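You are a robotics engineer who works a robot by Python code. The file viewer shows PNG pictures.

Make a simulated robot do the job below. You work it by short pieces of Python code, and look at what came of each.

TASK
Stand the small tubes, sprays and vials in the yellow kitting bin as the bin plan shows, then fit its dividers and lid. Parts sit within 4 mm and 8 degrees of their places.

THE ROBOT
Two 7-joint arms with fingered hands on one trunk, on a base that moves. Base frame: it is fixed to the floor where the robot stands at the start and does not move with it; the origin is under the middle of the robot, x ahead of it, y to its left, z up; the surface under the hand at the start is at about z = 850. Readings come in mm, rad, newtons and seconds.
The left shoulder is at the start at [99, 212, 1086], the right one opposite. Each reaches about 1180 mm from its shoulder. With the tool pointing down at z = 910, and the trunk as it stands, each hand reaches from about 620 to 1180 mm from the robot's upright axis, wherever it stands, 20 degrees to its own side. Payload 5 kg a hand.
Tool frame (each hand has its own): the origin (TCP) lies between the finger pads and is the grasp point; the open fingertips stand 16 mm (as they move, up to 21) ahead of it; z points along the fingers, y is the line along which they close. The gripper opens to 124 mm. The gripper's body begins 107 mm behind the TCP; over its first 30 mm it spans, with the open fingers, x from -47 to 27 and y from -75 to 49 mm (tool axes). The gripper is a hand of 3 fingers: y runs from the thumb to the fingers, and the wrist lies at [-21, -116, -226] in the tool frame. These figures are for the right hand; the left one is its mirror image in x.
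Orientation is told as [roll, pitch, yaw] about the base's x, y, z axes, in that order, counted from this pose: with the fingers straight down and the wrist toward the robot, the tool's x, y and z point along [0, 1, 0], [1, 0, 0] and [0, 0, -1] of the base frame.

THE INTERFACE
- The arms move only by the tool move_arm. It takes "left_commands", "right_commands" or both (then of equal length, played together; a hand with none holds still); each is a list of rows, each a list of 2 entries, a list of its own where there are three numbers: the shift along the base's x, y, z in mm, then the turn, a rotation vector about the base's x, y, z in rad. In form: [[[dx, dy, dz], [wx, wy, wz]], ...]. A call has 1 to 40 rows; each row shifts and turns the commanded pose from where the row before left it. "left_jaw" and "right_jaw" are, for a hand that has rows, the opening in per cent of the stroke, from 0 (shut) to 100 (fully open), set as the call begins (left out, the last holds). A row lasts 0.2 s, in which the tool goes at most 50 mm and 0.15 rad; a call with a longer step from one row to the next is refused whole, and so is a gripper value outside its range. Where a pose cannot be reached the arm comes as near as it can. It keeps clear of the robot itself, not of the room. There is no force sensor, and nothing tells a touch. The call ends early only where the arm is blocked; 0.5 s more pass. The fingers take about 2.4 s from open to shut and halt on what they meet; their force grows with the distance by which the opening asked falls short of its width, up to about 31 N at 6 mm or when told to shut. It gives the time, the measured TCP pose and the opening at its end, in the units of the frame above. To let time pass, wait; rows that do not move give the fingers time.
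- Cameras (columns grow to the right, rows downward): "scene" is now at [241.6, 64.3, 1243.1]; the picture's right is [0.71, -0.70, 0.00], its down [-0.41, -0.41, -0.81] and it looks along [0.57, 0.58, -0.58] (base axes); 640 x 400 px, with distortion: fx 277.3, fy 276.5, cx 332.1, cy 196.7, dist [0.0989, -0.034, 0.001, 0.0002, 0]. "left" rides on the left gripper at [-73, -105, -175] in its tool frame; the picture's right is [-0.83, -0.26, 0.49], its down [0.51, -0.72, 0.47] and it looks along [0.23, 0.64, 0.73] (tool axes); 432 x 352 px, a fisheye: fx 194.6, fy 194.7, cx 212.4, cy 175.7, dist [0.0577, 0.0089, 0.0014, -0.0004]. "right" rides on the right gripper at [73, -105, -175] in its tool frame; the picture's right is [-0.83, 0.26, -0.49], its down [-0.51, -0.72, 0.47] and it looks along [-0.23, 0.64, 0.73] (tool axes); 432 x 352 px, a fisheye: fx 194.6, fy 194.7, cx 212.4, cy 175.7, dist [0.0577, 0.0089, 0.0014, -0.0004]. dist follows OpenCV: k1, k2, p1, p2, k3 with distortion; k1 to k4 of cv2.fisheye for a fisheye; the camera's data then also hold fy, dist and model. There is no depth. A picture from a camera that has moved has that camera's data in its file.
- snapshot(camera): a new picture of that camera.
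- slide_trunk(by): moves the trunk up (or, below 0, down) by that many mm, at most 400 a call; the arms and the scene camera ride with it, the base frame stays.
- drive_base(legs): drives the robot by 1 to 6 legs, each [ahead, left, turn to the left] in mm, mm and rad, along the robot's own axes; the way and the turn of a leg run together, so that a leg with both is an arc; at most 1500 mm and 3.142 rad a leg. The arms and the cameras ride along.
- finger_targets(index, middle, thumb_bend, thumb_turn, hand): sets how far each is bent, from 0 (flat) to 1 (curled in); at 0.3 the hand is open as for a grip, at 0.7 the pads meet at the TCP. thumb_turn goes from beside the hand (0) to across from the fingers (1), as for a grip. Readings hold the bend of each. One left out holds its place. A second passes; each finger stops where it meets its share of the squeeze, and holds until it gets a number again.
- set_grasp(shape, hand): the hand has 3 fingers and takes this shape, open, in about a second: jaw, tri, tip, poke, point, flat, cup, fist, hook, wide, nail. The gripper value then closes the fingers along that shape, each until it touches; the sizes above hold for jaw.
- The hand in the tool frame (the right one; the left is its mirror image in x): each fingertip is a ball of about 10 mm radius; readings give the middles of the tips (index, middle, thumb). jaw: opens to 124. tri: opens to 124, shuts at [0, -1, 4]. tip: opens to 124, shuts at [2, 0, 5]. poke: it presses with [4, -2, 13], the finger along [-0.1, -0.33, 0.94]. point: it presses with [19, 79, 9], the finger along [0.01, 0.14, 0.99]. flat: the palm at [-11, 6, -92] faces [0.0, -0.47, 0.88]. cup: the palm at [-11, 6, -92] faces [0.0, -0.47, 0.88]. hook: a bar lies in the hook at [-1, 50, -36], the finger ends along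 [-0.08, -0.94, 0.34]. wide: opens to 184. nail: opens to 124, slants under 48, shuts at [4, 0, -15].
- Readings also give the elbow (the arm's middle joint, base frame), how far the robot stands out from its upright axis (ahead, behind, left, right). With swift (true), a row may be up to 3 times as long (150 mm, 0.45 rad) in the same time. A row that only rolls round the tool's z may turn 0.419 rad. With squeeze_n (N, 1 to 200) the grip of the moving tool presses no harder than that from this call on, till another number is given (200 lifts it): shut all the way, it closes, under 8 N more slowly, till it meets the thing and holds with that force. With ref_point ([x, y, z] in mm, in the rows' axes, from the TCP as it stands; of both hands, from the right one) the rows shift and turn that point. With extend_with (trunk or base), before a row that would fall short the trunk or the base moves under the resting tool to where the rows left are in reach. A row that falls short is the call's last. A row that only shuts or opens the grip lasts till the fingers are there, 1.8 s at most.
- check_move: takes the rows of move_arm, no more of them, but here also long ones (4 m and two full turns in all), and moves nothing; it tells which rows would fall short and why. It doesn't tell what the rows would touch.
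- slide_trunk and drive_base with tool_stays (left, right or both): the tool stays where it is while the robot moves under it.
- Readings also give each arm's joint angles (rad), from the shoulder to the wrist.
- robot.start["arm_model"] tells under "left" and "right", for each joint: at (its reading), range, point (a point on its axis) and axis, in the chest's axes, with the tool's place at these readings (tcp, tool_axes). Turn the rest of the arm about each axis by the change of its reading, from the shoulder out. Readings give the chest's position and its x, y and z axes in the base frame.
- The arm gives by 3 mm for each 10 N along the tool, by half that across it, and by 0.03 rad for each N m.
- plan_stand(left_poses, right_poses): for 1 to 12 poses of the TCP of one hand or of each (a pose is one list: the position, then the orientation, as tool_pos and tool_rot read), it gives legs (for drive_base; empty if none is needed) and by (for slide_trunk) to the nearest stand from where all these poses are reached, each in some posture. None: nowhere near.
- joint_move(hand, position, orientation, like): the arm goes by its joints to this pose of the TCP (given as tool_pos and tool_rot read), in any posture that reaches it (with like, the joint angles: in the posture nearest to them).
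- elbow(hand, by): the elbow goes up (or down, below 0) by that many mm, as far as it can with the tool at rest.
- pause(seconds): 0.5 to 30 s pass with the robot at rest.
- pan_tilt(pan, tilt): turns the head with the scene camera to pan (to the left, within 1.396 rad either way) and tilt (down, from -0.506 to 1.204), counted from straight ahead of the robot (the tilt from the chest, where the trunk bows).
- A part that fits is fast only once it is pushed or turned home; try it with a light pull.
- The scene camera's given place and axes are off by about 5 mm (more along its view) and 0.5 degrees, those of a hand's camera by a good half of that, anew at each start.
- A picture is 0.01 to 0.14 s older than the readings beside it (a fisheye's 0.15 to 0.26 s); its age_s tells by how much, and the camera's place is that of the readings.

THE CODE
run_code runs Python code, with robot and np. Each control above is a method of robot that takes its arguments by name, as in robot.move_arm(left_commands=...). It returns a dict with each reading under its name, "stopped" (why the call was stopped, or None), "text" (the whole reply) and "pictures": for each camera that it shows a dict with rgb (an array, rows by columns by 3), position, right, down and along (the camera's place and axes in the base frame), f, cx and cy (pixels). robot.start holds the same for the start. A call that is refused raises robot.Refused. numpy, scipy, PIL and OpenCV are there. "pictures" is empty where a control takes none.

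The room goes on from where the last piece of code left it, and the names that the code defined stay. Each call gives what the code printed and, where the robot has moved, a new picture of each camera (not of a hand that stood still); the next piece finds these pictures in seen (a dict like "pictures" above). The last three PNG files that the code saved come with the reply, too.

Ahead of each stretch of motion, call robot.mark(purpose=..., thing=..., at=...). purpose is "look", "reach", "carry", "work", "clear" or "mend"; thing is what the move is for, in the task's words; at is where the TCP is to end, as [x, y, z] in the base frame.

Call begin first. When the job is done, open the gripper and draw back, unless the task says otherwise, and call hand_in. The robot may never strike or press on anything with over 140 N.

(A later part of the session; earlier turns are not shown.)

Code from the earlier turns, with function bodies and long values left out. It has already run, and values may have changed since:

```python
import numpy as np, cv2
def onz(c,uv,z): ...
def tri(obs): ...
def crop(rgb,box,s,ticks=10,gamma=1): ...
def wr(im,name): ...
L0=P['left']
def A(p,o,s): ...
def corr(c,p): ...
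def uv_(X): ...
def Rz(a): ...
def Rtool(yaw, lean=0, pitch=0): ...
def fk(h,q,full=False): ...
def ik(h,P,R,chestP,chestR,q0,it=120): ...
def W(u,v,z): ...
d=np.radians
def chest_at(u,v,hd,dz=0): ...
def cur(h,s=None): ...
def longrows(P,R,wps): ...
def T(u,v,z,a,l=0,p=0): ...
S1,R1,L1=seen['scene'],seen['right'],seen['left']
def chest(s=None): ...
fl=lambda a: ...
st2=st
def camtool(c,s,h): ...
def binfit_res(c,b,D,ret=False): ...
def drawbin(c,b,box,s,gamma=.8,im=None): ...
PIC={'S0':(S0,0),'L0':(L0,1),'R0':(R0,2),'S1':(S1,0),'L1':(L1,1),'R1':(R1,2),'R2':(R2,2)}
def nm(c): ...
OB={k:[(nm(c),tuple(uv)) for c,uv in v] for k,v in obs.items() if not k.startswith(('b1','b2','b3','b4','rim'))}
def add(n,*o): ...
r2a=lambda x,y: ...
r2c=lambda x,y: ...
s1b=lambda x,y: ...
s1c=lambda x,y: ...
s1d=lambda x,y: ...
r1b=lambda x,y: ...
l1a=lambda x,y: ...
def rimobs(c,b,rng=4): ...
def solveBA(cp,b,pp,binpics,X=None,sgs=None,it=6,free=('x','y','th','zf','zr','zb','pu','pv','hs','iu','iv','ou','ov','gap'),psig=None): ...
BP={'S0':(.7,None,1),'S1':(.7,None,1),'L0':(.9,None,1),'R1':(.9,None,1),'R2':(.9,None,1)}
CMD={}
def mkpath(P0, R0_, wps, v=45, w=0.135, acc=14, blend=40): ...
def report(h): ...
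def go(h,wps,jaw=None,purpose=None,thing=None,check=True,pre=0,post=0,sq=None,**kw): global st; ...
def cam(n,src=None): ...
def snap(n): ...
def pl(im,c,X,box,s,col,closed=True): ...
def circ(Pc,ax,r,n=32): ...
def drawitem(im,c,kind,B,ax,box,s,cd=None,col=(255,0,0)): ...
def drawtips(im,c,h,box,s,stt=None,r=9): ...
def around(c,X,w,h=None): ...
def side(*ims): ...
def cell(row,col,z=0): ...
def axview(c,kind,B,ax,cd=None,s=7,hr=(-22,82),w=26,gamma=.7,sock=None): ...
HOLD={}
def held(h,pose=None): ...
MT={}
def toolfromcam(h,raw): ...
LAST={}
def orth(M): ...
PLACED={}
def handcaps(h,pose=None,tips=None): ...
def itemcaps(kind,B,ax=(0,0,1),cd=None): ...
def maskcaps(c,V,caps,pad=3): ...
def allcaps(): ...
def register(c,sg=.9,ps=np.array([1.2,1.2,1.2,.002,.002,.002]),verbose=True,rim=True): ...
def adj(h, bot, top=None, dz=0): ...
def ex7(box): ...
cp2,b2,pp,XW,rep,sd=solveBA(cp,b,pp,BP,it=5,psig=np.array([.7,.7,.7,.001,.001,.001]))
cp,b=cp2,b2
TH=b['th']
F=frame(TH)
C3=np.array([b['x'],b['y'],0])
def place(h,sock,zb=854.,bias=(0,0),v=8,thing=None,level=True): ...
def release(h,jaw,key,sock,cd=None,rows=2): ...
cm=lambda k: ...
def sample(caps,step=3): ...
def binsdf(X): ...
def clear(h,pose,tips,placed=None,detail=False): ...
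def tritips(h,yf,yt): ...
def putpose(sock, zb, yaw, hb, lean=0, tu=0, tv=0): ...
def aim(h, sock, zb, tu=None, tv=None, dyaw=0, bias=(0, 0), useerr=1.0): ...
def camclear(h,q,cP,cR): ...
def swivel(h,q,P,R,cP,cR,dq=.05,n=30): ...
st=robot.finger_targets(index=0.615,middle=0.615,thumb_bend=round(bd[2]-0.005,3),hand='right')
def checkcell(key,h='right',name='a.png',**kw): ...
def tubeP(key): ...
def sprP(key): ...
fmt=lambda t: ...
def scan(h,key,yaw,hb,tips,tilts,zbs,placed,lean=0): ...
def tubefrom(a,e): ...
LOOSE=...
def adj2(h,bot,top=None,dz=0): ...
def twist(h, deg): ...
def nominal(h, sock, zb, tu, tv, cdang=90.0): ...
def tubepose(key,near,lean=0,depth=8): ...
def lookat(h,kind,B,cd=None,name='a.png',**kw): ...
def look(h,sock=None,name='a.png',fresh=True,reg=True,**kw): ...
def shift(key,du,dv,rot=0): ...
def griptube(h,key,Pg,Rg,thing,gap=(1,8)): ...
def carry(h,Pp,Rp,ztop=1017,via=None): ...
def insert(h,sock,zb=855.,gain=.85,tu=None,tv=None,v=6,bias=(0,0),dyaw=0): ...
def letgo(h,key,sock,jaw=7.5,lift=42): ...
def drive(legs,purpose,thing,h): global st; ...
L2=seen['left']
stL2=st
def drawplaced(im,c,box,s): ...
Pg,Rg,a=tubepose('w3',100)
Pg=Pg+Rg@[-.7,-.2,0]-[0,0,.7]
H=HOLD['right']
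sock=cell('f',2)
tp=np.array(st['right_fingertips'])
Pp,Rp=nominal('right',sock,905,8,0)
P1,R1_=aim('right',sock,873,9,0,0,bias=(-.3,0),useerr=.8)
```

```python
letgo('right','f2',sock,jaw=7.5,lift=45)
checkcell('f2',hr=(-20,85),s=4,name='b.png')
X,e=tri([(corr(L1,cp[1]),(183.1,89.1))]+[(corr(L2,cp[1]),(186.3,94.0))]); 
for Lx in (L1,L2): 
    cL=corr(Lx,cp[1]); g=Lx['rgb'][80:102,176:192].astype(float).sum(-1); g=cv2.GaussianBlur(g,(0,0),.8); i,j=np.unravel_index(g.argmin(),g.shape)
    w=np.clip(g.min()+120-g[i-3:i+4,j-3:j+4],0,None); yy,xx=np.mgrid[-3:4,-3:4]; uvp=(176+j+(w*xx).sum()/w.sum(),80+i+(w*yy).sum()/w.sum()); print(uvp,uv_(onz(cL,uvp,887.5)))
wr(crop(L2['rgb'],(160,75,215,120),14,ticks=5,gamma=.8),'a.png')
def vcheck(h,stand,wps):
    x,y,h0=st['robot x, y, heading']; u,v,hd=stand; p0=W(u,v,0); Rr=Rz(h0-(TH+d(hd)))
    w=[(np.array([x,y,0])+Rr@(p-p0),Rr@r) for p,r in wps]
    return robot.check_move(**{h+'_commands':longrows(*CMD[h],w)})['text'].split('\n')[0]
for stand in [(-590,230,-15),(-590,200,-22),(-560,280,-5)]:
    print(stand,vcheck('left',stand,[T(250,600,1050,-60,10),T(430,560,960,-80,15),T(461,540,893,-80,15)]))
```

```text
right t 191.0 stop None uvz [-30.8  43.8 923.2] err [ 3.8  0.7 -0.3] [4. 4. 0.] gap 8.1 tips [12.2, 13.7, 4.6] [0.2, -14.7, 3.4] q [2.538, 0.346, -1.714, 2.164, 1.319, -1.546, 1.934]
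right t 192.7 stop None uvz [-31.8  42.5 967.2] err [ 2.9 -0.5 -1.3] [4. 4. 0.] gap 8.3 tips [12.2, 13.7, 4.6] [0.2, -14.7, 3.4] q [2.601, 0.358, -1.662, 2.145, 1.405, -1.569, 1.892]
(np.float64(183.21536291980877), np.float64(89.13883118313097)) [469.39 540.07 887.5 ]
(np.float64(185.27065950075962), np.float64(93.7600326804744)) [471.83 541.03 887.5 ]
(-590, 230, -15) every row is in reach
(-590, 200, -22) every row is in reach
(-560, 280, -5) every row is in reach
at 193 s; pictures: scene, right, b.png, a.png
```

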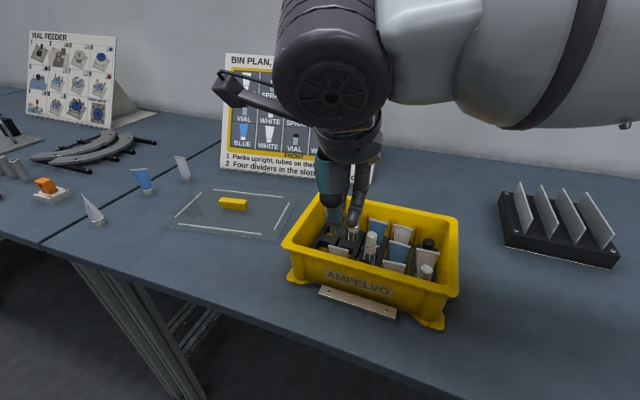

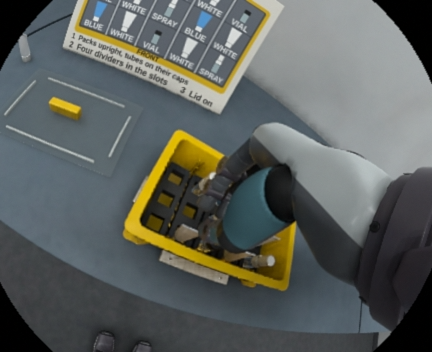

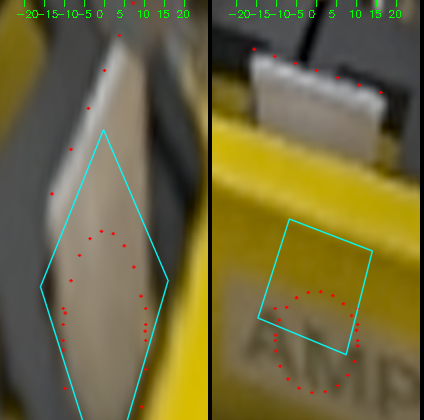

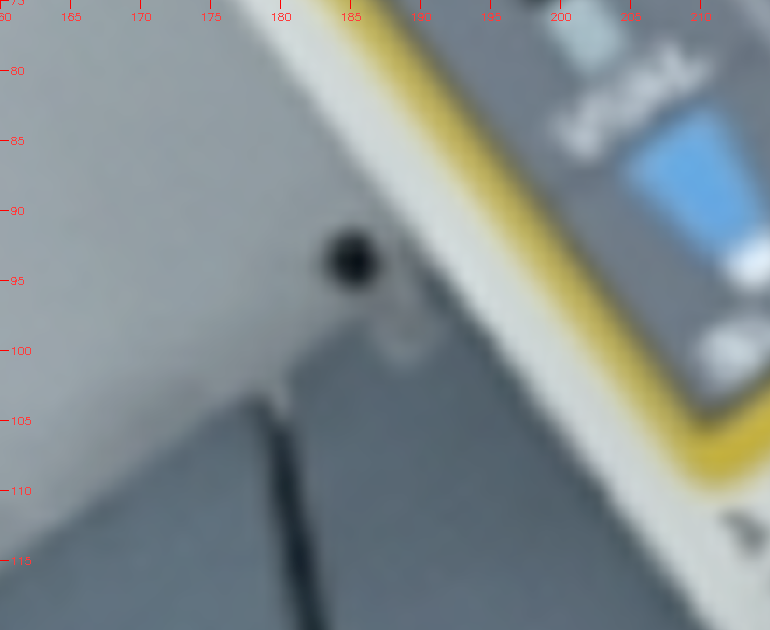

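```python
P0,R0_=CMD['right']; Pk,Rk=T(60,-300,1050,60)
go('right',[(P0+[0,0,30]-F[1]*15,R0_),(Pk,Rk)],jaw=20,purpose='clear',thing='white tube',blend=30)
def legto(u,v,hd):
    x,y,h0=st['robot x, y, heading']; th=TH+d(hd)-h0; D=(Rz(-h0)@(W(u,v,0)-[x,y,0]))[:2]
    V=np.eye(2) if abs(th)<1e-6 else np.array([[np.sin(th),-(1-np.cos(th))],[1-np.cos(th),np.sin(th)]])/th
    return fl(np.linalg.solve(V,D))+[float(th)]
lg=legto(-585,215,-18); print(lg)
drive([lg],'reach','vial','left')
for h in CMD: CMD[h]=cur(h)
```

```text
right t 195.8 stop None uvz [  64.1 -300.  1051. ] err [ 4.1 -0.   1. ] [ 5.  2. -3.] gap 23.8 tips [11.9, 22.2, 5.2] [-0.3, -23.1, 3.6] q [2.457, 1.206, -1.459, 2.018, 1.899, -1.201, -0.129]
[-25.03382573428639, 320.1139819841881, -0.38084806977607044]
right t 199.3 stop None uvz [ -41.9 -213.8 1048.6] err [ 2.2 -7.4 -1.4] [ 6. -0. -4.] gap 23.8 tips [11.9, 22.2, 5.2] [-0.3, -23.1, 3.6] q [2.456, 1.206, -1.459, 2.018, 1.897, -1.201, -0.127]
left t 199.3 stop None uvz [ -56.3  612.1 1086.1] err [ 0.5 -6.7 -0.4] [-2. -2. -3.] gap 123.9 tips [-9.0, 71.1, 4.8] [0.1, -72.4, 1.5] q [0.19, 1.164, 1.415, 2.292, 1.625, -1.916, 0.34]
[-90.6, 412.8, 0.012] [-587.24  216.1     0.  ] None
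at 199 s; pictures: scene, right, left
```

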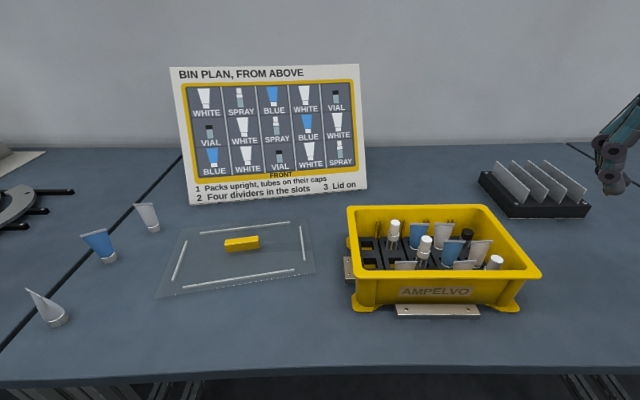

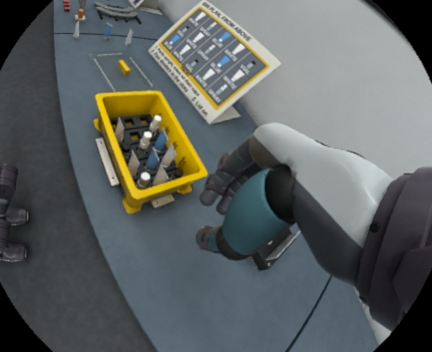

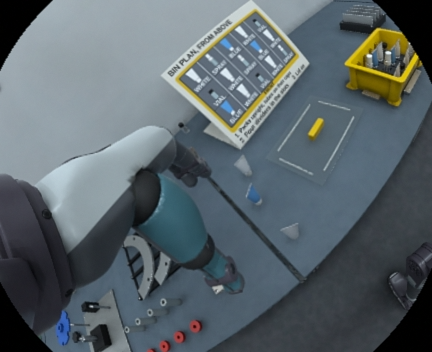

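```python
S3=robot.snapshot(camera='scene')['pictures']['scene']; L3=robot.snapshot(camera='left')['pictures']['left']; stL3=st
wr(crop(S3['rgb'],(15,185,325,335),4.2,gamma=.8),'a.png')
wr(crop(L3['rgb'],(165,85,375,250),6,gamma=.8),'b.png')
wr(drawbin(corr(L3,cp[1]),b,(335,20,432,115),7),'c.png')
print(camtool(L3,st,'left')[0],camtool(L2,stL2,'left')[0],MT['left'][0])
```

```text
[ -73.74 -106.04 -174.4 ] [ -73.6  -104.8  -174.16] [ -71.12 -105.   -176.45]
at 199 s; pictures: a.png, b.png, c.png
```

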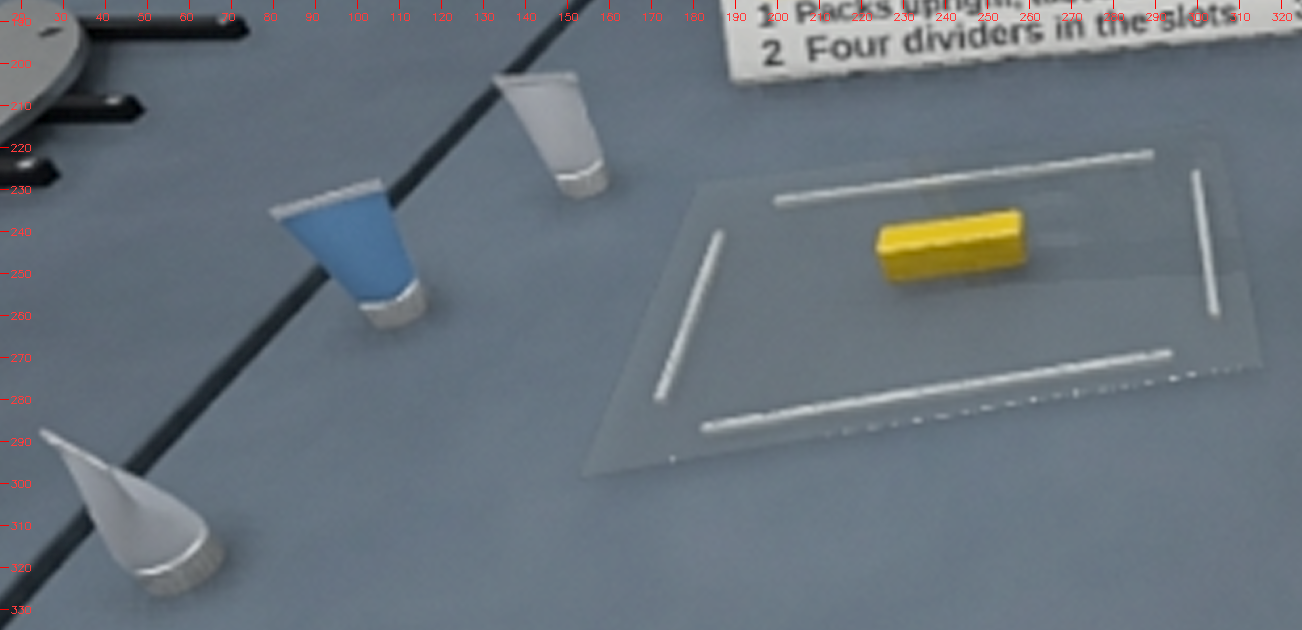

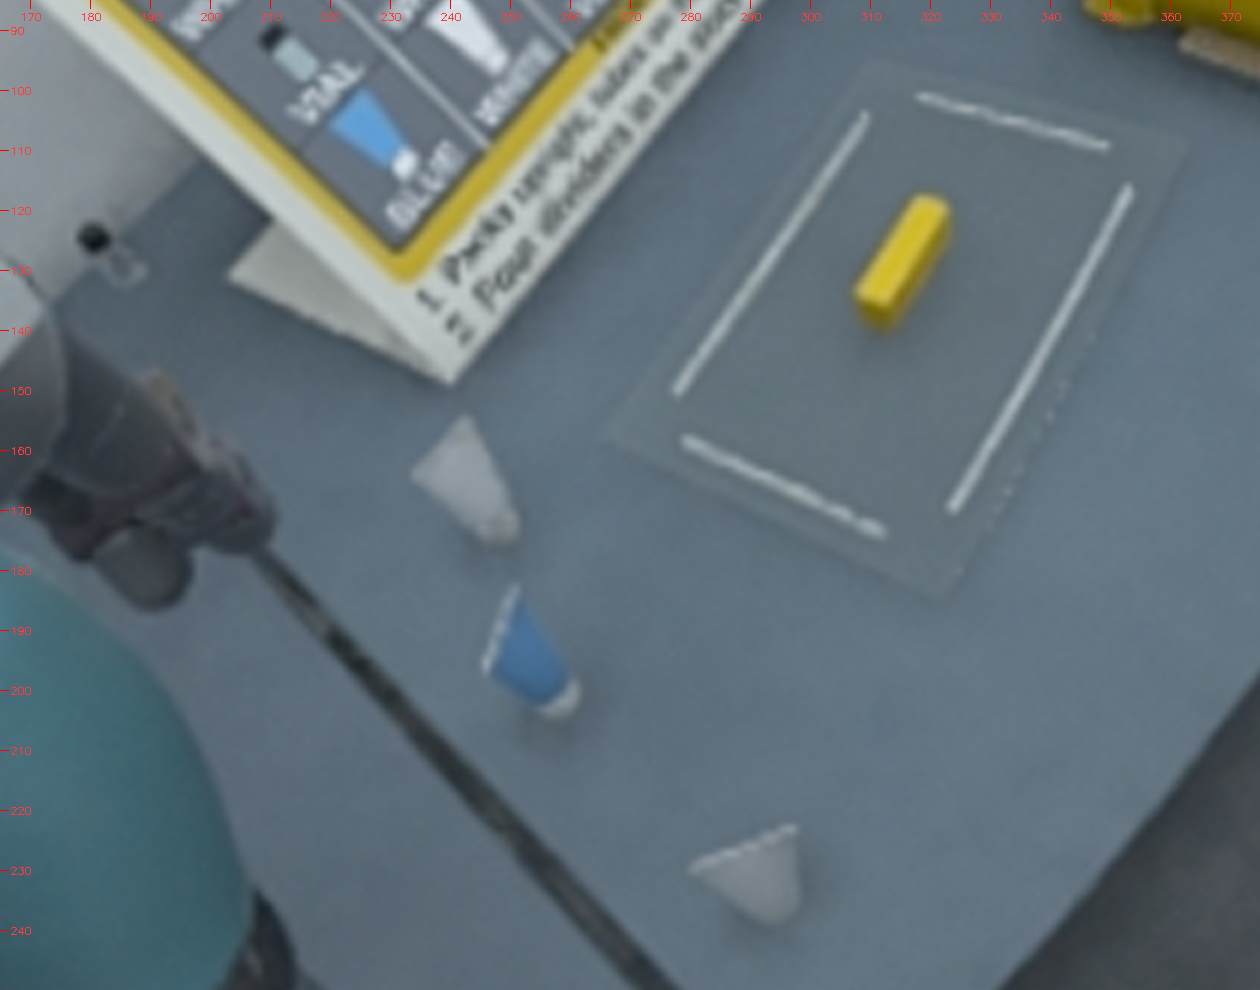

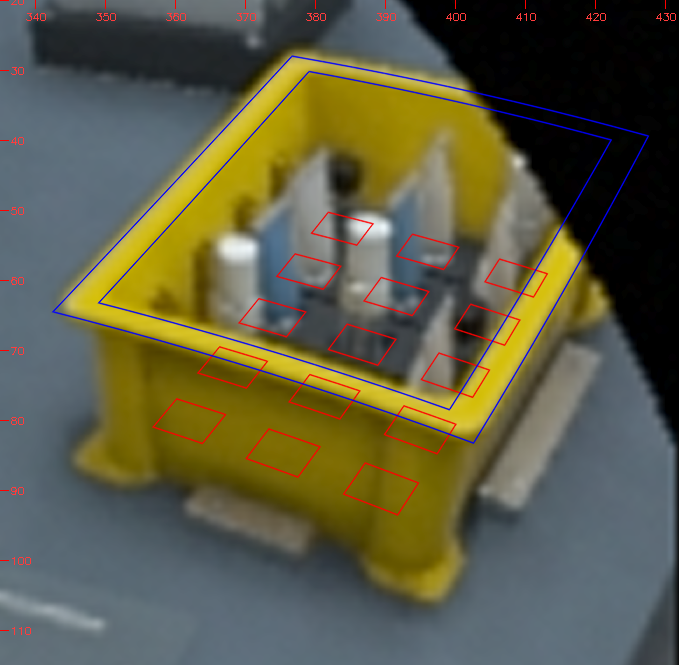

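```python
MT['left']=(np.array([-72.8,-105.1,-175.2]),orth(np.mean([camtool(*x,'left')[1] for x in ((L0,robot.start),(L1,st2),(L2,stL2),(L3,stL3))],0)))
PIC.update({'S3':(S3,0),'L3':(L3,1),'L2':(L2,1)})
s3=lambda x,y:('S3',A((x,y),(15,185),4.2)); l3=lambda x,y:('L3',A((x,y),(165,85),6))
OB['W_a2']=[r2c(286,81)]; OB['W_a']=[('S0',(108.0,153.0)),('L0',(130.4,330.8)),s1c(49,389),r2c(249,84)]
add('W_a',s3(41,431),l3(797,827)); add('W_a2',l3(691,869),s3(130,480)); OB['W_a2']=[o for o in OB['W_a2'] if o[0]!='S3']
add('B_al',s3(271,211),l3(484,671)); add('B_ar',s3(381,181),l3(517,585)); add('W_bl',s3(494,77),l3(411,475)); add('W_br',s3(577,73),l3(466,416))
add('lipFL',s3(703,428),l3(951,512)); add('lipFR',s3(1171,353),l3(1130,186)); add('lipBL',s3(775,202),l3(677,393)); add('lipBR',s3(1154,154),l3(868,113))
add('lipLF',s3(659,401),l3(885,533)); add('lipLB',s3(719,232),l3(683,439)); add('lipRB',s3(1196,171),l3(918,96)); add('lipRF',s3(1215,316),l3(1109,146))
add('signFL',s3(731,84),l3(451,386)); add('v3',l3(93,239),('L1',(183.2,89.14)),('L2',(185.27,93.76)))
add('lidFL',s3(581,477),l3(938,602)); add('lidFR',s3(1262,366),l3(1188,146)); add('lidBL',s3(698,186),l3(606,437)); add('lidBR',s3(1217,137),l3(872,62))
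BP2=dict(BP); 
def exS3(box): return np.ones((box[3]-box[1],box[2]-box[0]),bool)
BP2['S3']=(.7,exS3,1); BP2['L3']=(.9,exS3,1)
cp2,b2,pp,XW,rep,sd=solveBA(cp,b,pp,BP2,it=4,psig=np.array([.9,.9,.9,.0012,.0012,.0012]))
print(cp2[:,:3],np.degrees(cp2[:,3:])); print({k:round(float(v),2) for k,v in b2.items()},np.degrees(b2['th']))
for k in('S3','L3','L2','L1','L0'): print(k,pp[k][:3],pp[k][3:]*1000,np.array(rep[k]))
for n in XW:
    if n[:2] in('W_','B_','li','v3','si'): print(n,uv_(XW[n]).round(1))
c=corr(corr(L3,cp2[1]),pp['L3']); print('vial',uv_(onz(c,l3(93,239)[1],887.5)),uv_(onz(c,l3(130,275)[1],851)),'wall',uv_(onz(c,l3(160,198)[1],849.5)),uv_(onz(c,l3(60,298)[1],849.5)),'base corner',uv_(onz(c,l3(227,275)[1],852)))
```

```text
[[-2.31  6.26  3.88]
 [ 1.75 -1.86  0.69]
 [ 0.02 -1.37 -1.32]] [[ 0.34 -0.31 -0.19]
 [ 0.09  0.15  0.12]
 [ 0.02  0.03 -0.02]]
{'x': 534.42, 'y': 390.21, 'th': 0.32, 'zf': 868.41, 'zr': 931.73, 'zb': 852.25, 'pu': 41.98, 'pv': 43.96, 'hs': 11.27, 'iu': 68.84, 'iv': 113.07, 'ou': 82.14, 'ov': 126.27, 'fu': 64.0, 'fv': 107.0, 'gap': 1.62} 18.271783565938822
S3 [-0.1   0.89 -0.15] [0.3  0.48 0.89] [0.22 0.33]
L3 [-0.8  -0.11  0.53] [ 0.38 -0.61  2.01] [0.26 0.36]
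L2 [0.17 0.04 0.04] [-0.09  0.25  0.1 ] [0.12]
L1 [ 0.42 -0.37 -0.28] [ 0.4   0.31 -0.45] [0.29]
L0 [ 0.57  0.06 -0.22] [-0.55  0.28 -1.47] [0.32 0.13 0.42]
W_a [-78.7 537.3 927.8]
B_al [ 35.2 563.4 914.8]
B_ar [ 50.9 533.4 914.8]
W_bl [120.5 528.8 915.5]
W_br [122.9 496.  915.8]
signFL [199.4 474.9 851.2]
signFR [258.8  59.4 852.2]
signBR [449.1  86.7 851.3]
signTL [ 349.   496.7 1112.7]
W_a2 [-67.2 561.9 915.1]
lipFL [-26.9 396.2 852.7]
lipFR [  2.1 219.8 853.5]
lipBL [101.8 417.3 852.9]
lipBR [131.1 240.6 853.3]
lipLF [-12.5 418.9 852.4]
lipLB [ 80.8 433.8 854.1]
lipRB [117.4 218.4 853.1]
lipRF [ 22.3 203.  853.4]
v3 [467.8 539.7 888.6]
lidFL [-47.7 429.6 855.3]
lidFR [ -6.  181.8 852.6]
lidBL [108.9 453.8 857.4]
lidBR [148.3 209.4 850.6]
vial [468.97 539.77 887.5 ] [465.74 538.4  851.  ] wall [511.39 485.54 849.5 ] [509.76 581.18 849.5 ] base corner [389.13 500.11 852.  ]
at 199 s; pictures: none, as the robot has not moved
```

```python
V3=W(468,539.5,849.5)
cP,cR=chest(); q0=np.array(st['left_joint angles'])
Pa,Ra=T(400,590,1000,-78,15)
for seed in ([2.2,0.4,-1.4,1.0,2.0,-1.3,-0.8],q0):
    q1,ep,er,mg,pts=ik('left',Pa,Ra,cP,cR,seed,25); print('end',q1,ep,uv_(pts[:,3]),camclear('left',q1,cP,cR))
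    for t in np.linspace(0,1,6):
        q=q0+(q1-q0)*t; p,Q,pts,_=fk('left',q,True); print('   ',round(t,1),uv_(cP+cR@p).round(),'elbow',uv_(cP+cR@pts[3]).round(),'wrist',uv_(cP+cR@pts[5]).round())
    qq=q1
    for nme,(P_,R_),cc_ in [('vial',T(468,540,893,-80,15),(cP,cR))]+[(n,T(*a),chest_at(-640,-70,0)) for n,a in (('m1',(0,88,900,0,15)),('f1',(-35,88,925,0)),('m2',(0,44,925,0)),('lid',(0,0,955,0)),('WL1',(-68,545,912,-20)))]:
        qq,ep,er,mg,pts=ik('left',P_,R_,*cc_,qq,40); print('  ',nme,qq,round(ep),round(mg.min(),2),uv_(pts[:,3]).round(),camclear('left',qq,*cc_))
```

```text
end [ 2.24  1.16 -1.3   1.02  1.95 -1.39 -1.28] 3.8131724593878115e-13 [ -88.73  723.23 1110.99] (86, 64)
    0.0 [ -57.  611. 1086.] elbow [-349.  835.  948.] wrist [-161.  666. 1311.]
    0.2 [  43.  582. 1057.] elbow [-274.  808.  927.] wrist [ -22.  697. 1275.]
    0.4 [ 145.  535. 1030.] elbow [-200.  778.  939.] wrist [ 114.  681. 1236.]
    0.6 [ 241.  496. 1006.] elbow [-139.  750.  979.] wrist [ 225.  648. 1210.]
    0.8 [328. 504. 990.] elbow [-100.  731. 1040.] wrist [ 302.  642. 1202.]
    1.0 [ 400.  590. 1000.] elbow [ -89.  723. 1111.] wrist [ 339.  695. 1223.]
   vial [ 2.09  0.97 -1.26  0.78  1.94 -1.3  -1.44] 0 0.7 [ -30.  652. 1072.] (80, 71)
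   m1 [ 2.24  0.87 -1.52  2.32  0.96 -1.74  1.29] 0 0.2 [-204.  484. 1102.] (-75, 76)
   f1 [ 2.24  1.03 -1.43  2.41  1.08 -1.54  1.37] 0 0.1 [-265.  535. 1101.] (-89, 60)
   m2 [ 2.27  0.9  -1.48  2.32  1.06 -1.54  1.4 ] 0 0.2 [-216.  495. 1111.] (-90, 58)
   lid [ 2.35  0.79 -1.5   2.28  1.13 -1.58  1.47] 0 0.23 [-183.  458. 1143.] (-91, 57)
   WL1 [ 2.2   1.79 -1.45  1.9   1.77 -1.05 -0.28] 0 0.62 [-610.  616. 1090.] (17, 106)
end [-0.31  2.04  0.81  1.02  2.47 -1.16 -1.45] 2.0495186137532014e-13 [-103.58  715.92 1214.76] (70, 82)
    0.0 [ -57.  611. 1086.] elbow [-349.  835.  948.] wrist [-161.  666. 1311.]
    0.2 [  18.  599. 1093.] elbow [-314.  845. 1022.] wrist [ -38.  682. 1328.]
    0.4 [ 103.  584. 1084.] elbow [-268.  837. 1089.] wrist [  82.  688. 1316.]
    0.6 [ 197.  573. 1060.] elbow [-216.  811. 1146.] wrist [ 187.  691. 1285.]
    0.8 [ 297.  574. 1027.] elbow [-160.  770. 1188.] wrist [ 272.  695. 1250.]
    1.0 [ 400.  590. 1000.] elbow [-104.  716. 1215.] wrist [ 339.  695. 1223.]
   vial [-0.74  2.18  1.18  0.78  2.43 -1.15 -1.56] 0 0.39 [ -32.  651. 1140.] (67, 84)
   m1 [-0.37  2.36  1.03  2.32  1.1  -1.4   1.49] 0 0.2 [-225.  456. 1265.] (-99, 42)
   f1 [-0.34  2.16  1.09  2.41  1.15 -1.25  1.51] 0 0.1 [-289.  521. 1237.] (-103, 32)
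   m2 [-0.41  2.29  1.15  2.32  1.15 -1.26  1.55] 0 0.2 [-239.  480. 1244.] (-103, 29)
   lid [-0.43  2.38  1.26  2.28  1.22 -1.33  1.58] 0 0.19 [-211.  448. 1255.] (-103, 31)
   WL1 [-0.3   1.33  1.17  1.9   1.66 -1.21 -0.25] 0 0.62 [-598.  614. 1025.] (25, 104)
at 199 s; pictures: none, as the robot has not moved
```

```python
Rg=Rtool(TH+d(-82),d(14)); Pt_=V3+[0,0,38.5]-Rg@[-.2,.5,4.7]
robot.mark(purpose='reach',thing='vial',at=fl(Pt_+[0,0,34]))
st=robot.set_grasp(shape='tri',hand='left')
for s_,(P_,R_) in enumerate([(Pt_,Rg)]):
    caps=handcaps('left',(P_,R_),tritips('left',25,26)); Pn,Rn=sample(caps); print('max u',(((Pn-C3)@F[0])+Rn).max(),'min v',(((Pn-C3)@F[1])-Rn).min())
go('left',[T(290,650,1030,-65,10),(Pt_+[0,0,75]+F[1]*35-F[0]*15,Rg,35),(Pt_+[0,0,34],Rg,18)],jaw=24,purpose='reach',thing='vial',blend=40)
lookat('left','vial',V3,hr=(-25,70),s=7)
```

```text
max u 492.480059553794 min v 473.93862006667496
left t 204.4 stop None uvz [466.9 540.  924.8] err [-0.1  0.1 -1.8] [-1.  2.  2.] gap 30.7 tips [-13.6, 24.5, 4.5] [0.2, -25.5, 2.6] q [-0.649, 2.225, 1.035, 0.712, 2.55, -1.222, -1.602]
ex [-0.57 -0.82] [ 0.43 -0.9 ] item in tool [-16.42   2.49  75.2 ] pose-cmd [-1.39  2.08 -0.17] read-cmd [-0.07  0.09 -1.81]
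at 204 s; pictures: scene, left, a.png
```

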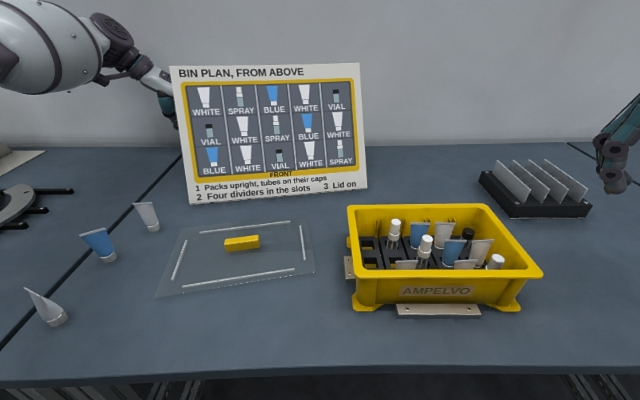

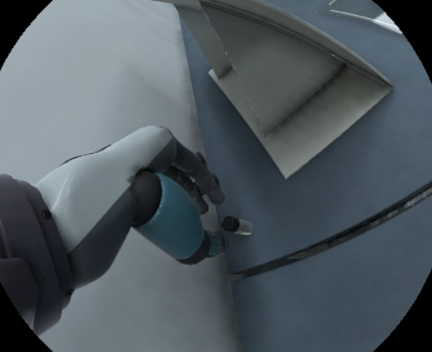

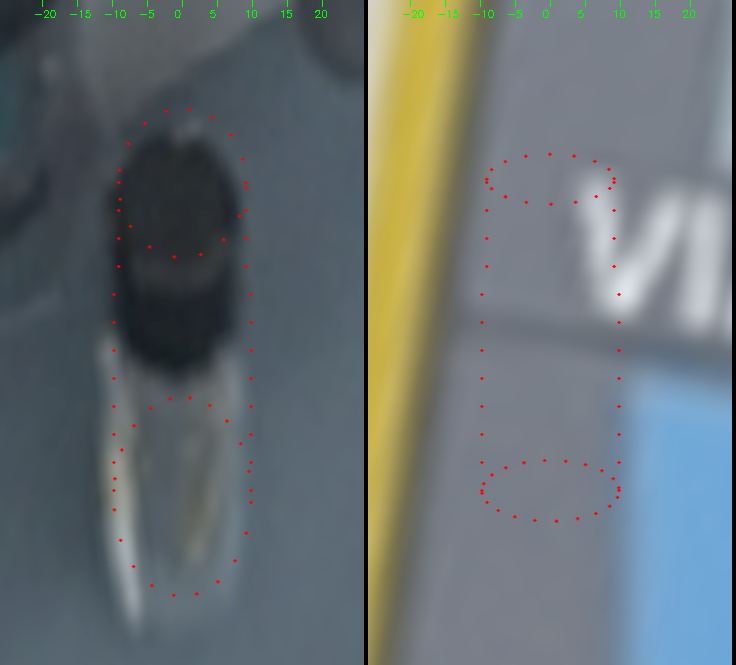

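```python
L4=LAST['raw']
Pg=Pt_+[0,0,0.3]
go('left',[(Pg,Rg)],purpose='reach',thing='vial',v=12)
go('left',[],jaw=0,sq=4,post=1); print(st['left_fingertips'])
HOLD['left']=dict(kind='vial',B=Rg.T@(V3-Pt_),ax=Rg.T@[0,0,1.],cd=None)
look('left',None,hr=(-25,70),s=7,reg=False)
```

```text
left t 205.6 stop None uvz [466.6 540.1 890.5] err [-0.4  0.2 -2.4] [-3.  2.  4.] gap 30.7 tips [-13.6, 24.5, 4.5] [0.2, -25.5, 2.6] q [-0.695, 2.215, 1.045, 0.728, 2.56, -1.18, -1.623]
left t 207.0 stop None uvz [466.5 540.1 891. ] err [-0.5  0.2 -1.9] [-3.  2.  2.] gap 11.9 tips [-12.7, 11.7, 5.3] [-0.4, -20.2, 3.8] q [-0.695, 2.215, 1.045, 0.73, 2.56, -1.18, -1.623]
[[-12.7, 11.7, 5.3], [11.4, 14.4, 4.8], [-0.4, -20.2, 3.8]]
bottom [467.58 540.41 848.85] axis [0.1 0.1] ex [-0.56 -0.83] [ 0.43 -0.9 ] pose-cmd [-0.33  1.   -0.95] [-2.  2.  1.] read-cmd [-0.54  0.24 -1.91]
at 207 s; pictures: scene, left, a.png
```

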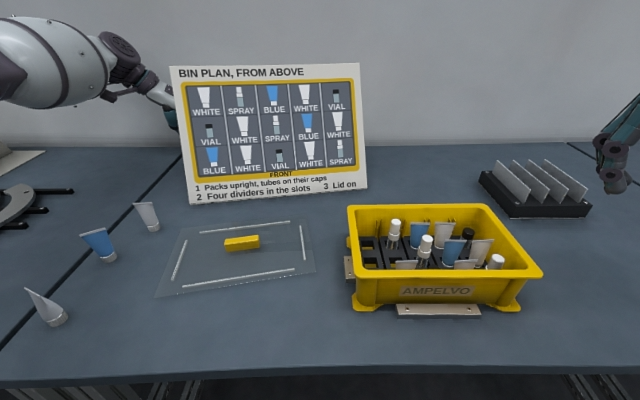

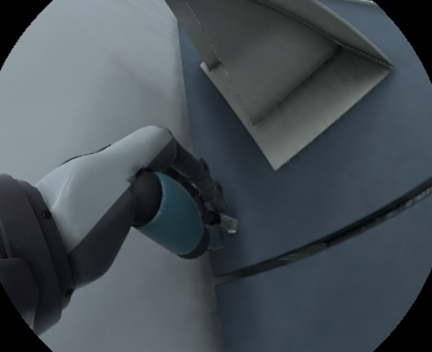

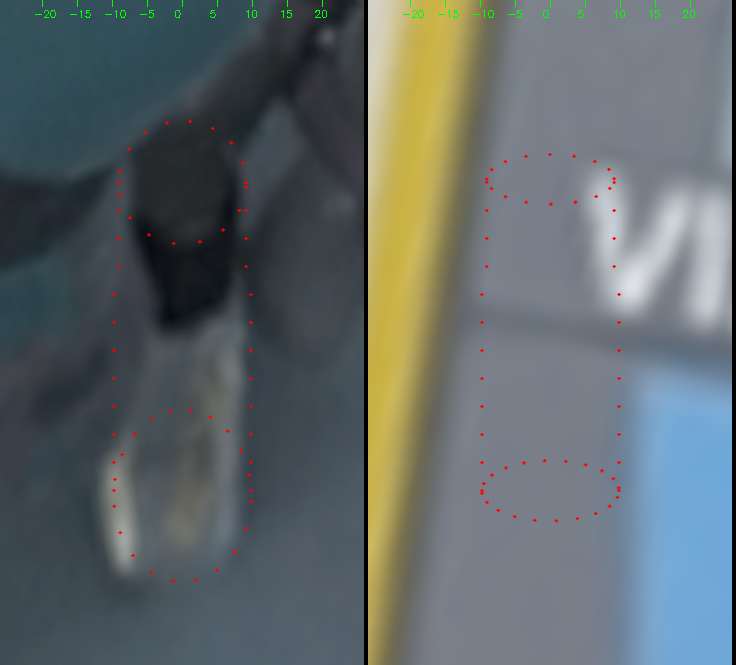

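```python
P0,R0_=CMD['left']
go('left',[(P0+[0,0,45]-F[0]*3,R0_,20),(P0+[0,0,95]+F[1]*55-F[0]*50,R0_),T(270,640,1020,-65,14),T(140,540,1020,-45,14),T(125,260,1015,-20,14)],purpose='carry',thing='vial',blend=50)
assert st['left_finger_gap']>7
lg=legto(-655,-55,2); print(lg)
drive([lg],'carry','vial','left')
for h in CMD: CMD[h]=cur(h)
look('left',None,hr=(-25,70),s=7)
```

```text
left t 211.5 stop None uvz [ 124.7  259.9 1012.4] err [-0.3 -0.1 -2.6] [ 2.  4. -0.] gap 9.0 tips [-12.0, 8.8, 5.7] [1.2, -18.9, 4.8] q [-0.143, 2.133, 1.004, 2.225, 1.288, -1.33, 1.077]
[-30.701870012253007, -279.41900149618147, 0.34021778062279545]
right t 214.7 stop None uvz [  -0.5 -273.  1048.4] err [-5.9  1.7 -0.2] [-2. -1. -2.] gap 23.8 tips [11.9, 22.2, 5.2] [-0.3, -23.1, 3.6] q [2.456, 1.208, -1.459, 2.019, 1.899, -1.201, -0.127]
left t 214.7 stop None uvz [   1.5  229.8 1013.3] err [-3.6  2.1 -1.7] [-3.  4. -1.] gap 9.0 tips [-12.0, 8.8, 5.7] [1.3, -18.4, 4.9] q [-0.143, 2.133, 1.004, 2.225, 1.288, -1.33, 1.077]
[-69.1, 139.5, 0.351] [-652.09  -50.26    0.  ] None
  reg [ 0.91  0.85 -1.9 ] [-1.4  1.4  0.9] [(8218, 0.28), (21, 1.1)]
bottom [  0.71 228.84 970.36] axis [0.3 0.2] ex [ 0.74 -0.68] [ 0.53 -0.85] pose-cmd [-1.07 -1.76  0.17] [1. 2. 1.] read-cmd [0. 0. 0.]
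at 215 s; pictures: scene, right, left, a.png
```

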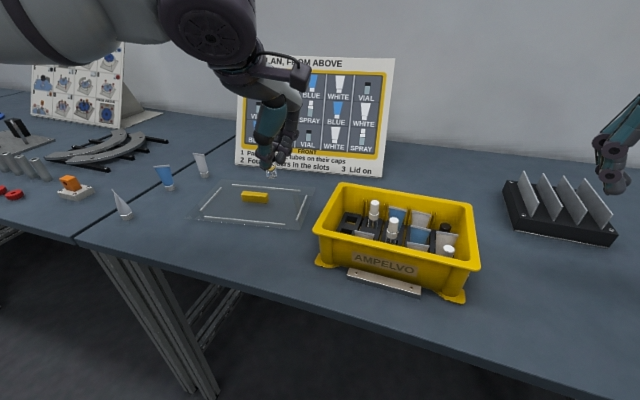

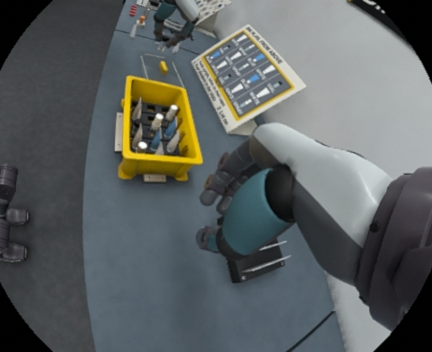

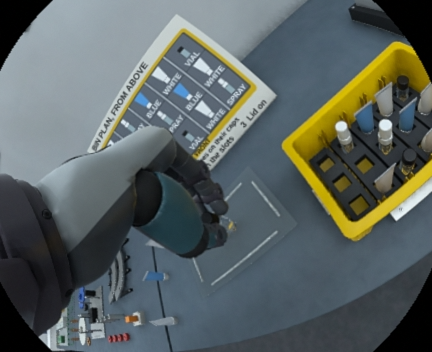

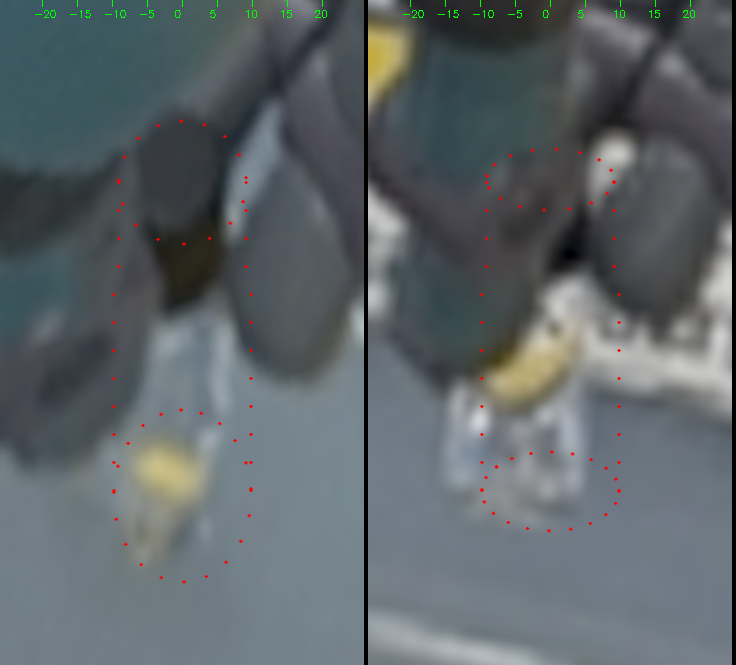

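```python
adj2('left',(-2.6,4.1),(-0.9,1.1),dz=1.5)
sock=cell('m',1); tp=np.array(st['left_fingertips']); op=np.array([[0,3,0],[0,3,0],[0,-3,0]])
for tu,tv,dy in((0,0,0),(0,-2,0),(0,-4,0),(0,-2,-6),(0,-2,6)): print(tu,tv,dy,[fmt(clear('left',aim('left',sock,zb,tu,tv,dy,useerr=0),tp+op,detail=True)) for zb in (856,859)])
Pp,Rp=aim('left',sock,884,0,-2,0,useerr=.8); P0,R0_=CMD['left']
go('left',[(np.r_[Pp[:2],1000],Rp),(Pp,Rp,18)],purpose='carry',thing='vial',blend=25); print(st['left_fingertips'])
look('left',sock,hr=(-35,70),s=8)
```

```text
in hand [-5.2  -2.14 41.59] [10.1   2.22]
0 0 0 ['(3.7,7.3)', '(3.8,8.3)']
0 -2 0 ['(5.1,4.7)', '(5.2,6.2)']
0 -4 0 ['(6.5,2.2)', '(6.6,3.7)']
0 -2 -6 ['(7.0,1.5)', '(7.1,3.2)']
0 -2 6 ['(3.3,1.9)', '(3.4,2.8)']
left t 217.0 stop None uvz [  0.4  82.8 925.8] err [-1.  -2.9  0.1] [ 0.  2. -2.] gap 9.0 tips [-12.0, 8.8, 5.7] [1.3, -18.4, 4.9] q [-0.321, 2.45, 1.016, 2.272, 1.122, -1.304, 1.524]
[[-12.0, 8.8, 5.7], [12.9, 13.8, 4.9], [1.3, -18.4, 4.9]]
  reg [-0.22  0.43 -3.01] [-0.8  1.   1.1] [(8556, 0.24), (18, 0.47)]
bottom [ -1.1   87.41 887.46] axis [ 0.1 -2. ] ex [ 0.69 -0.73] [ 0.22 -0.97] pose-cmd [-1.91 -2.    3.6 ] [ 1.  3. -4.] read-cmd [-0.95 -2.89  0.14]
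off socket [-1.1  -0.55]
at 217 s; pictures: scene, left, a.png
```

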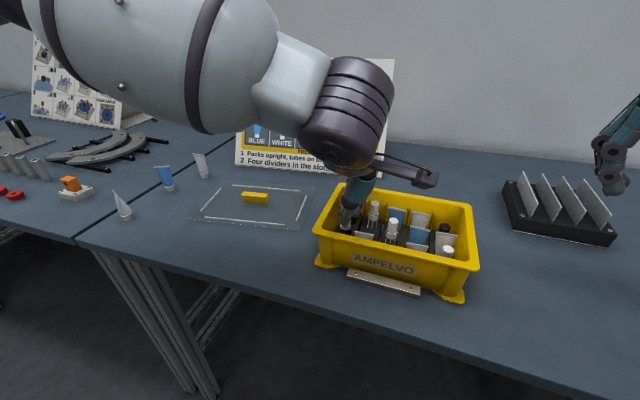

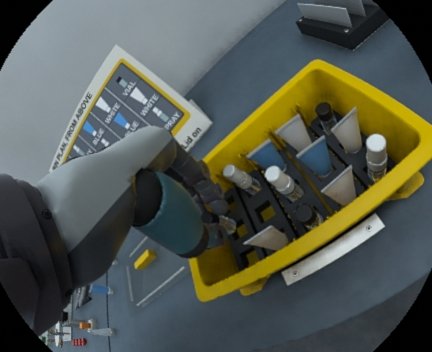

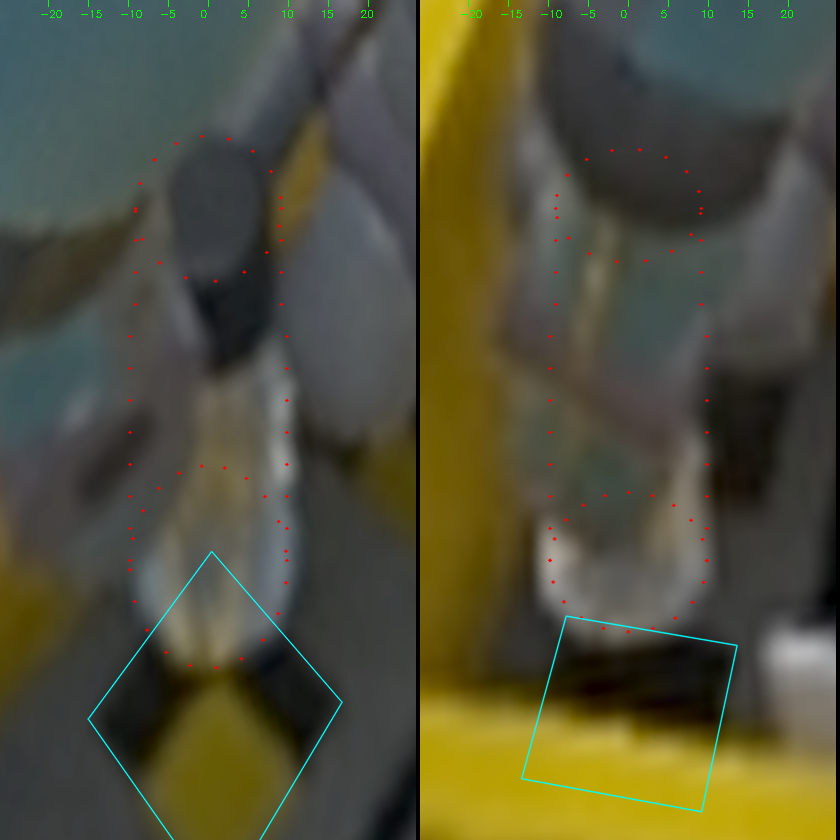

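```python
adj('left',(0.9,-0.4),(0.8,-0.3),dz=-3)
P1,R1_=aim('left',sock,872,useerr=1,bias=(.1,0))
go('left',[(P1,R1_,5)],purpose='carry',thing='vial',acc=3)
look('left',sock,hr=(-30,65),s=8)
```

```text
in hand [-4.79  0.03 44.8 ] [9.87 1.79]
left t 218.5 stop None uvz [  1.6  83.7 912.5] err [ 1.4 -1.5 -0.7] [ 0.  1. -1.] gap 9.0 tips [-12.0, 8.8, 5.7] [1.3, -18.4, 4.9] q [-0.342, 2.45, 1.009, 2.278, 1.094, -1.306, 1.541]
  reg [-1.04  0.59 -3.47] [-0.5  0.5  0.8] [(7936, 0.2), (17, 0.48)]
bottom [  0.2   88.79 869.99] axis [-0.4 -2.3] ex [ 0.69 -0.73] [ 0.22 -0.97] pose-cmd [-1.87 -1.19  1.58] [ 2.  2. -2.] read-cmd [ 1.38 -1.54 -0.67]
off socket [0.2  0.82]
at 219 s; pictures: scene, left, a.png
```

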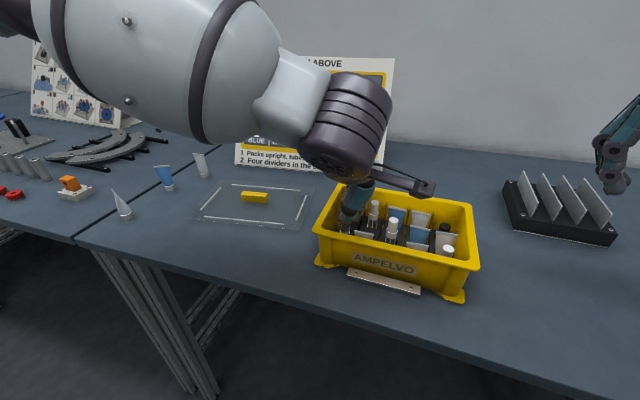

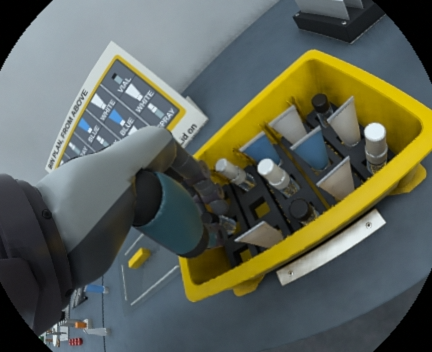

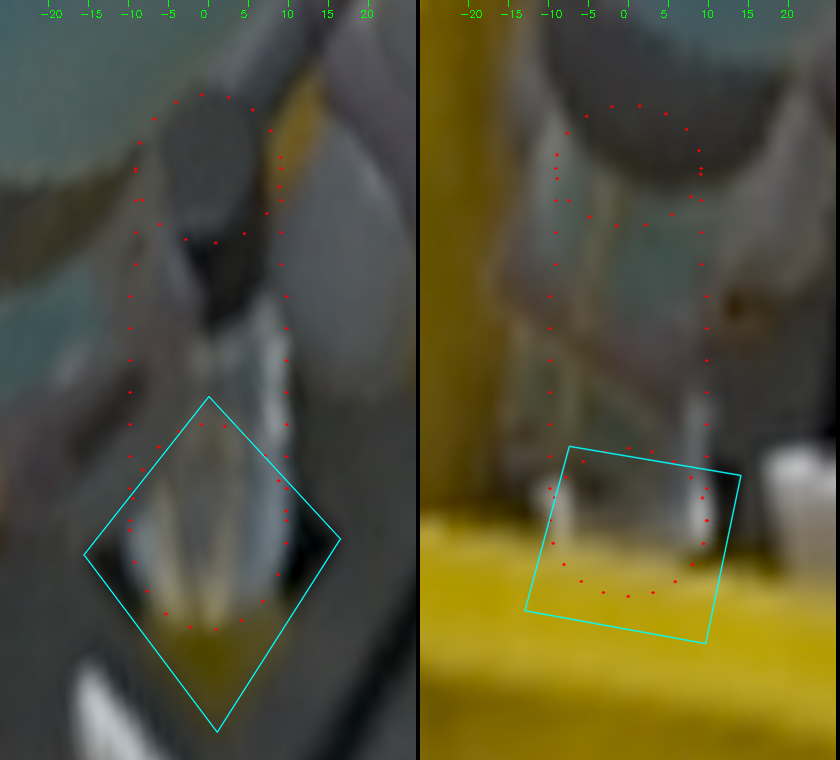

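```python
adj('left',(-0.3,-0.3),(-.3,-.3),dz=.5)
def insert(h,sock,zb=855.,gain=.85,tu=None,tv=None,v=6,bias=(0,0),dyaw=0):
    B,ax,cd=held(h,LAST['pose']); o=(F@(B-sock))[:2]*(1-gain)+np.array(bias)
    z1=min(max(min(B[2]-2.5,b['zf']+6),b['zf']+2.5),B[2]-.3)
    p1=aim(h,sock,z1,tu,tv,dyaw,bias=o); p2=aim(h,sock,zb,tu,tv,dyaw,bias=o)
    go(h,[(*p1,(3 if B[2]-z1>2 else 1) if B[2]-z1<8 else 8),(*p2,v)],purpose='carry',thing=HOLD[h].get('thing',HOLD[h]['kind']),blend=1,acc=3)
insert('left',sock,855.5,v=4.5)
look('left',sock,hr=(-25,65),s=7)
```

```text
in hand [-4.43 -0.11 44.35] [9.87 1.79]
left t 220.1 stop None uvz [  0.7  82.  896.3] err [ 0.4 -2.3 -1.9] [ 0.  1. -1.] gap 9.0 tips [-12.0, 8.8, 5.7] [1.3, -18.4, 4.9] q [-0.417, 2.438, 1.051, 2.281, 1.047, -1.342, 1.546]
  reg [-0.61  0.57 -3.65] [-0.5  0.8  0.7] [(6954, 0.21), (17, 0.44)]
bottom [ -0.69  87.52 856.07] axis [-0.4 -2.2] ex [ 0.69 -0.73] [ 0.22 -0.97] pose-cmd [-2.57 -1.74  2.16] [ 0.  2. -2.] read-cmd [ 0.44 -2.3  -1.88]
off socket [-0.69 -0.45]
at 220 s; pictures: scene, left, a.png
```

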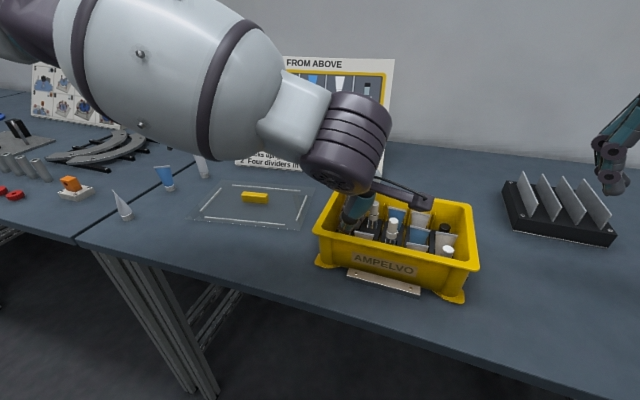

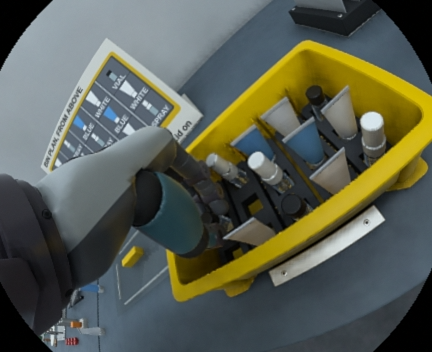

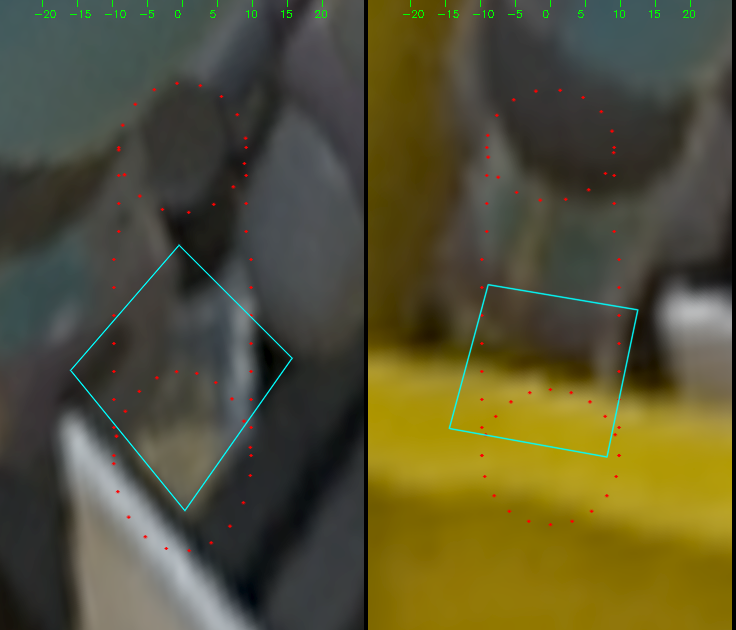

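```python
cp[1][:3]+=[-.4,.5,-2.6]
go('left',[],jaw=13,purpose='clear',thing='vial',post=1)
PLACED['m1']=('vial',np.r_[sock[:2],853.5],(0,0,1),None); HOLD['left']=None
P0,R0_=CMD['left']; go('left',[(P0+[0,0,22],R0_,9),(P0+[0,0,70],R0_,25)],purpose='clear',thing='vial',acc=10,blend=6)
checkcell('m1','left',hr=(-20,65),s=4,name='b.png')
c=corr(corr(L3,cp2[1]),pp['L3']); XW['W_a']=onz(c,l3(797,827)[1],915.3); XW['W_a2']=onz(c,l3(691,869)[1],915.3)
LOOSE.update(WL1=tubefrom('W_a','W_a2'),BL=tubefrom('B_al','B_ar'),WL2=tubefrom('W_bl','W_br'))
for k in('WL1','BL','WL2'): print(k,uv_(LOOSE[k][1]),tubepose(k,0)[2])
Pg,Rg,a=tubepose('WL2',0)
go('left',[(np.r_[Pg[:2],985]-F[1]*30,Rg),(Pg+[0,0,28],Rg,22)],jaw=17,purpose='reach',thing='white tube',blend=30)
lookat('left','tube',LOOSE['WL2'][1],LOOSE['WL2'][3],hr=(-25,95),s=5)
```

```text
left t 221.4 stop None uvz [  0.7  81.8 896.6] err [ 0.5 -2.4 -1.6] [ 0.  1. -2.] gap 14.6 tips [-11.4, 17.2, 5.4] [0.0, -19.1, 3.5] q [-0.415, 2.438, 1.051, 2.281, 1.047, -1.342, 1.546]
left t 223.2 stop None uvz [  0.2  81.  968.8] err [ 0.  -3.3  0.6] [-2.  1. -2.] gap 14.3 tips [-12.1, 18.1, 4.6] [0.0, -19.1, 3.5] q [-0.319, 2.417, 1.119, 2.26, 1.194, -1.368, 1.449]
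WL1 [-74.37 546.61 849.5 ] -25.116439483764694
BL [ 43.02 548.42 849.5 ] 27.709570491832437
WL2 [121.7  512.39 849.5 ] 4.288834367954848
left t 226.6 stop None uvz [122.1 510.9 940.7] err [-0.1 -1.3 -1. ] [ 2. -1.  4.] gap 17.5 tips [-12.1, 20.0, 4.5] [-0.2, -20.8, 4.0] q [-0.33, 1.862, 0.984, 1.66, 1.461, -0.965, 0.464]
top view right [ 0.07 -1.  ] up [1.   0.07]
ex [ 0.66 -0.75] [ 0.72 -0.7 ] item in tool [ 2.81  0.07 92.25] pose-cmd [-0.43 -3.05  0.04] read-cmd [-0.06 -1.35 -1.  ]
at 227 s; pictures: scene, left, b.png, a.png
```

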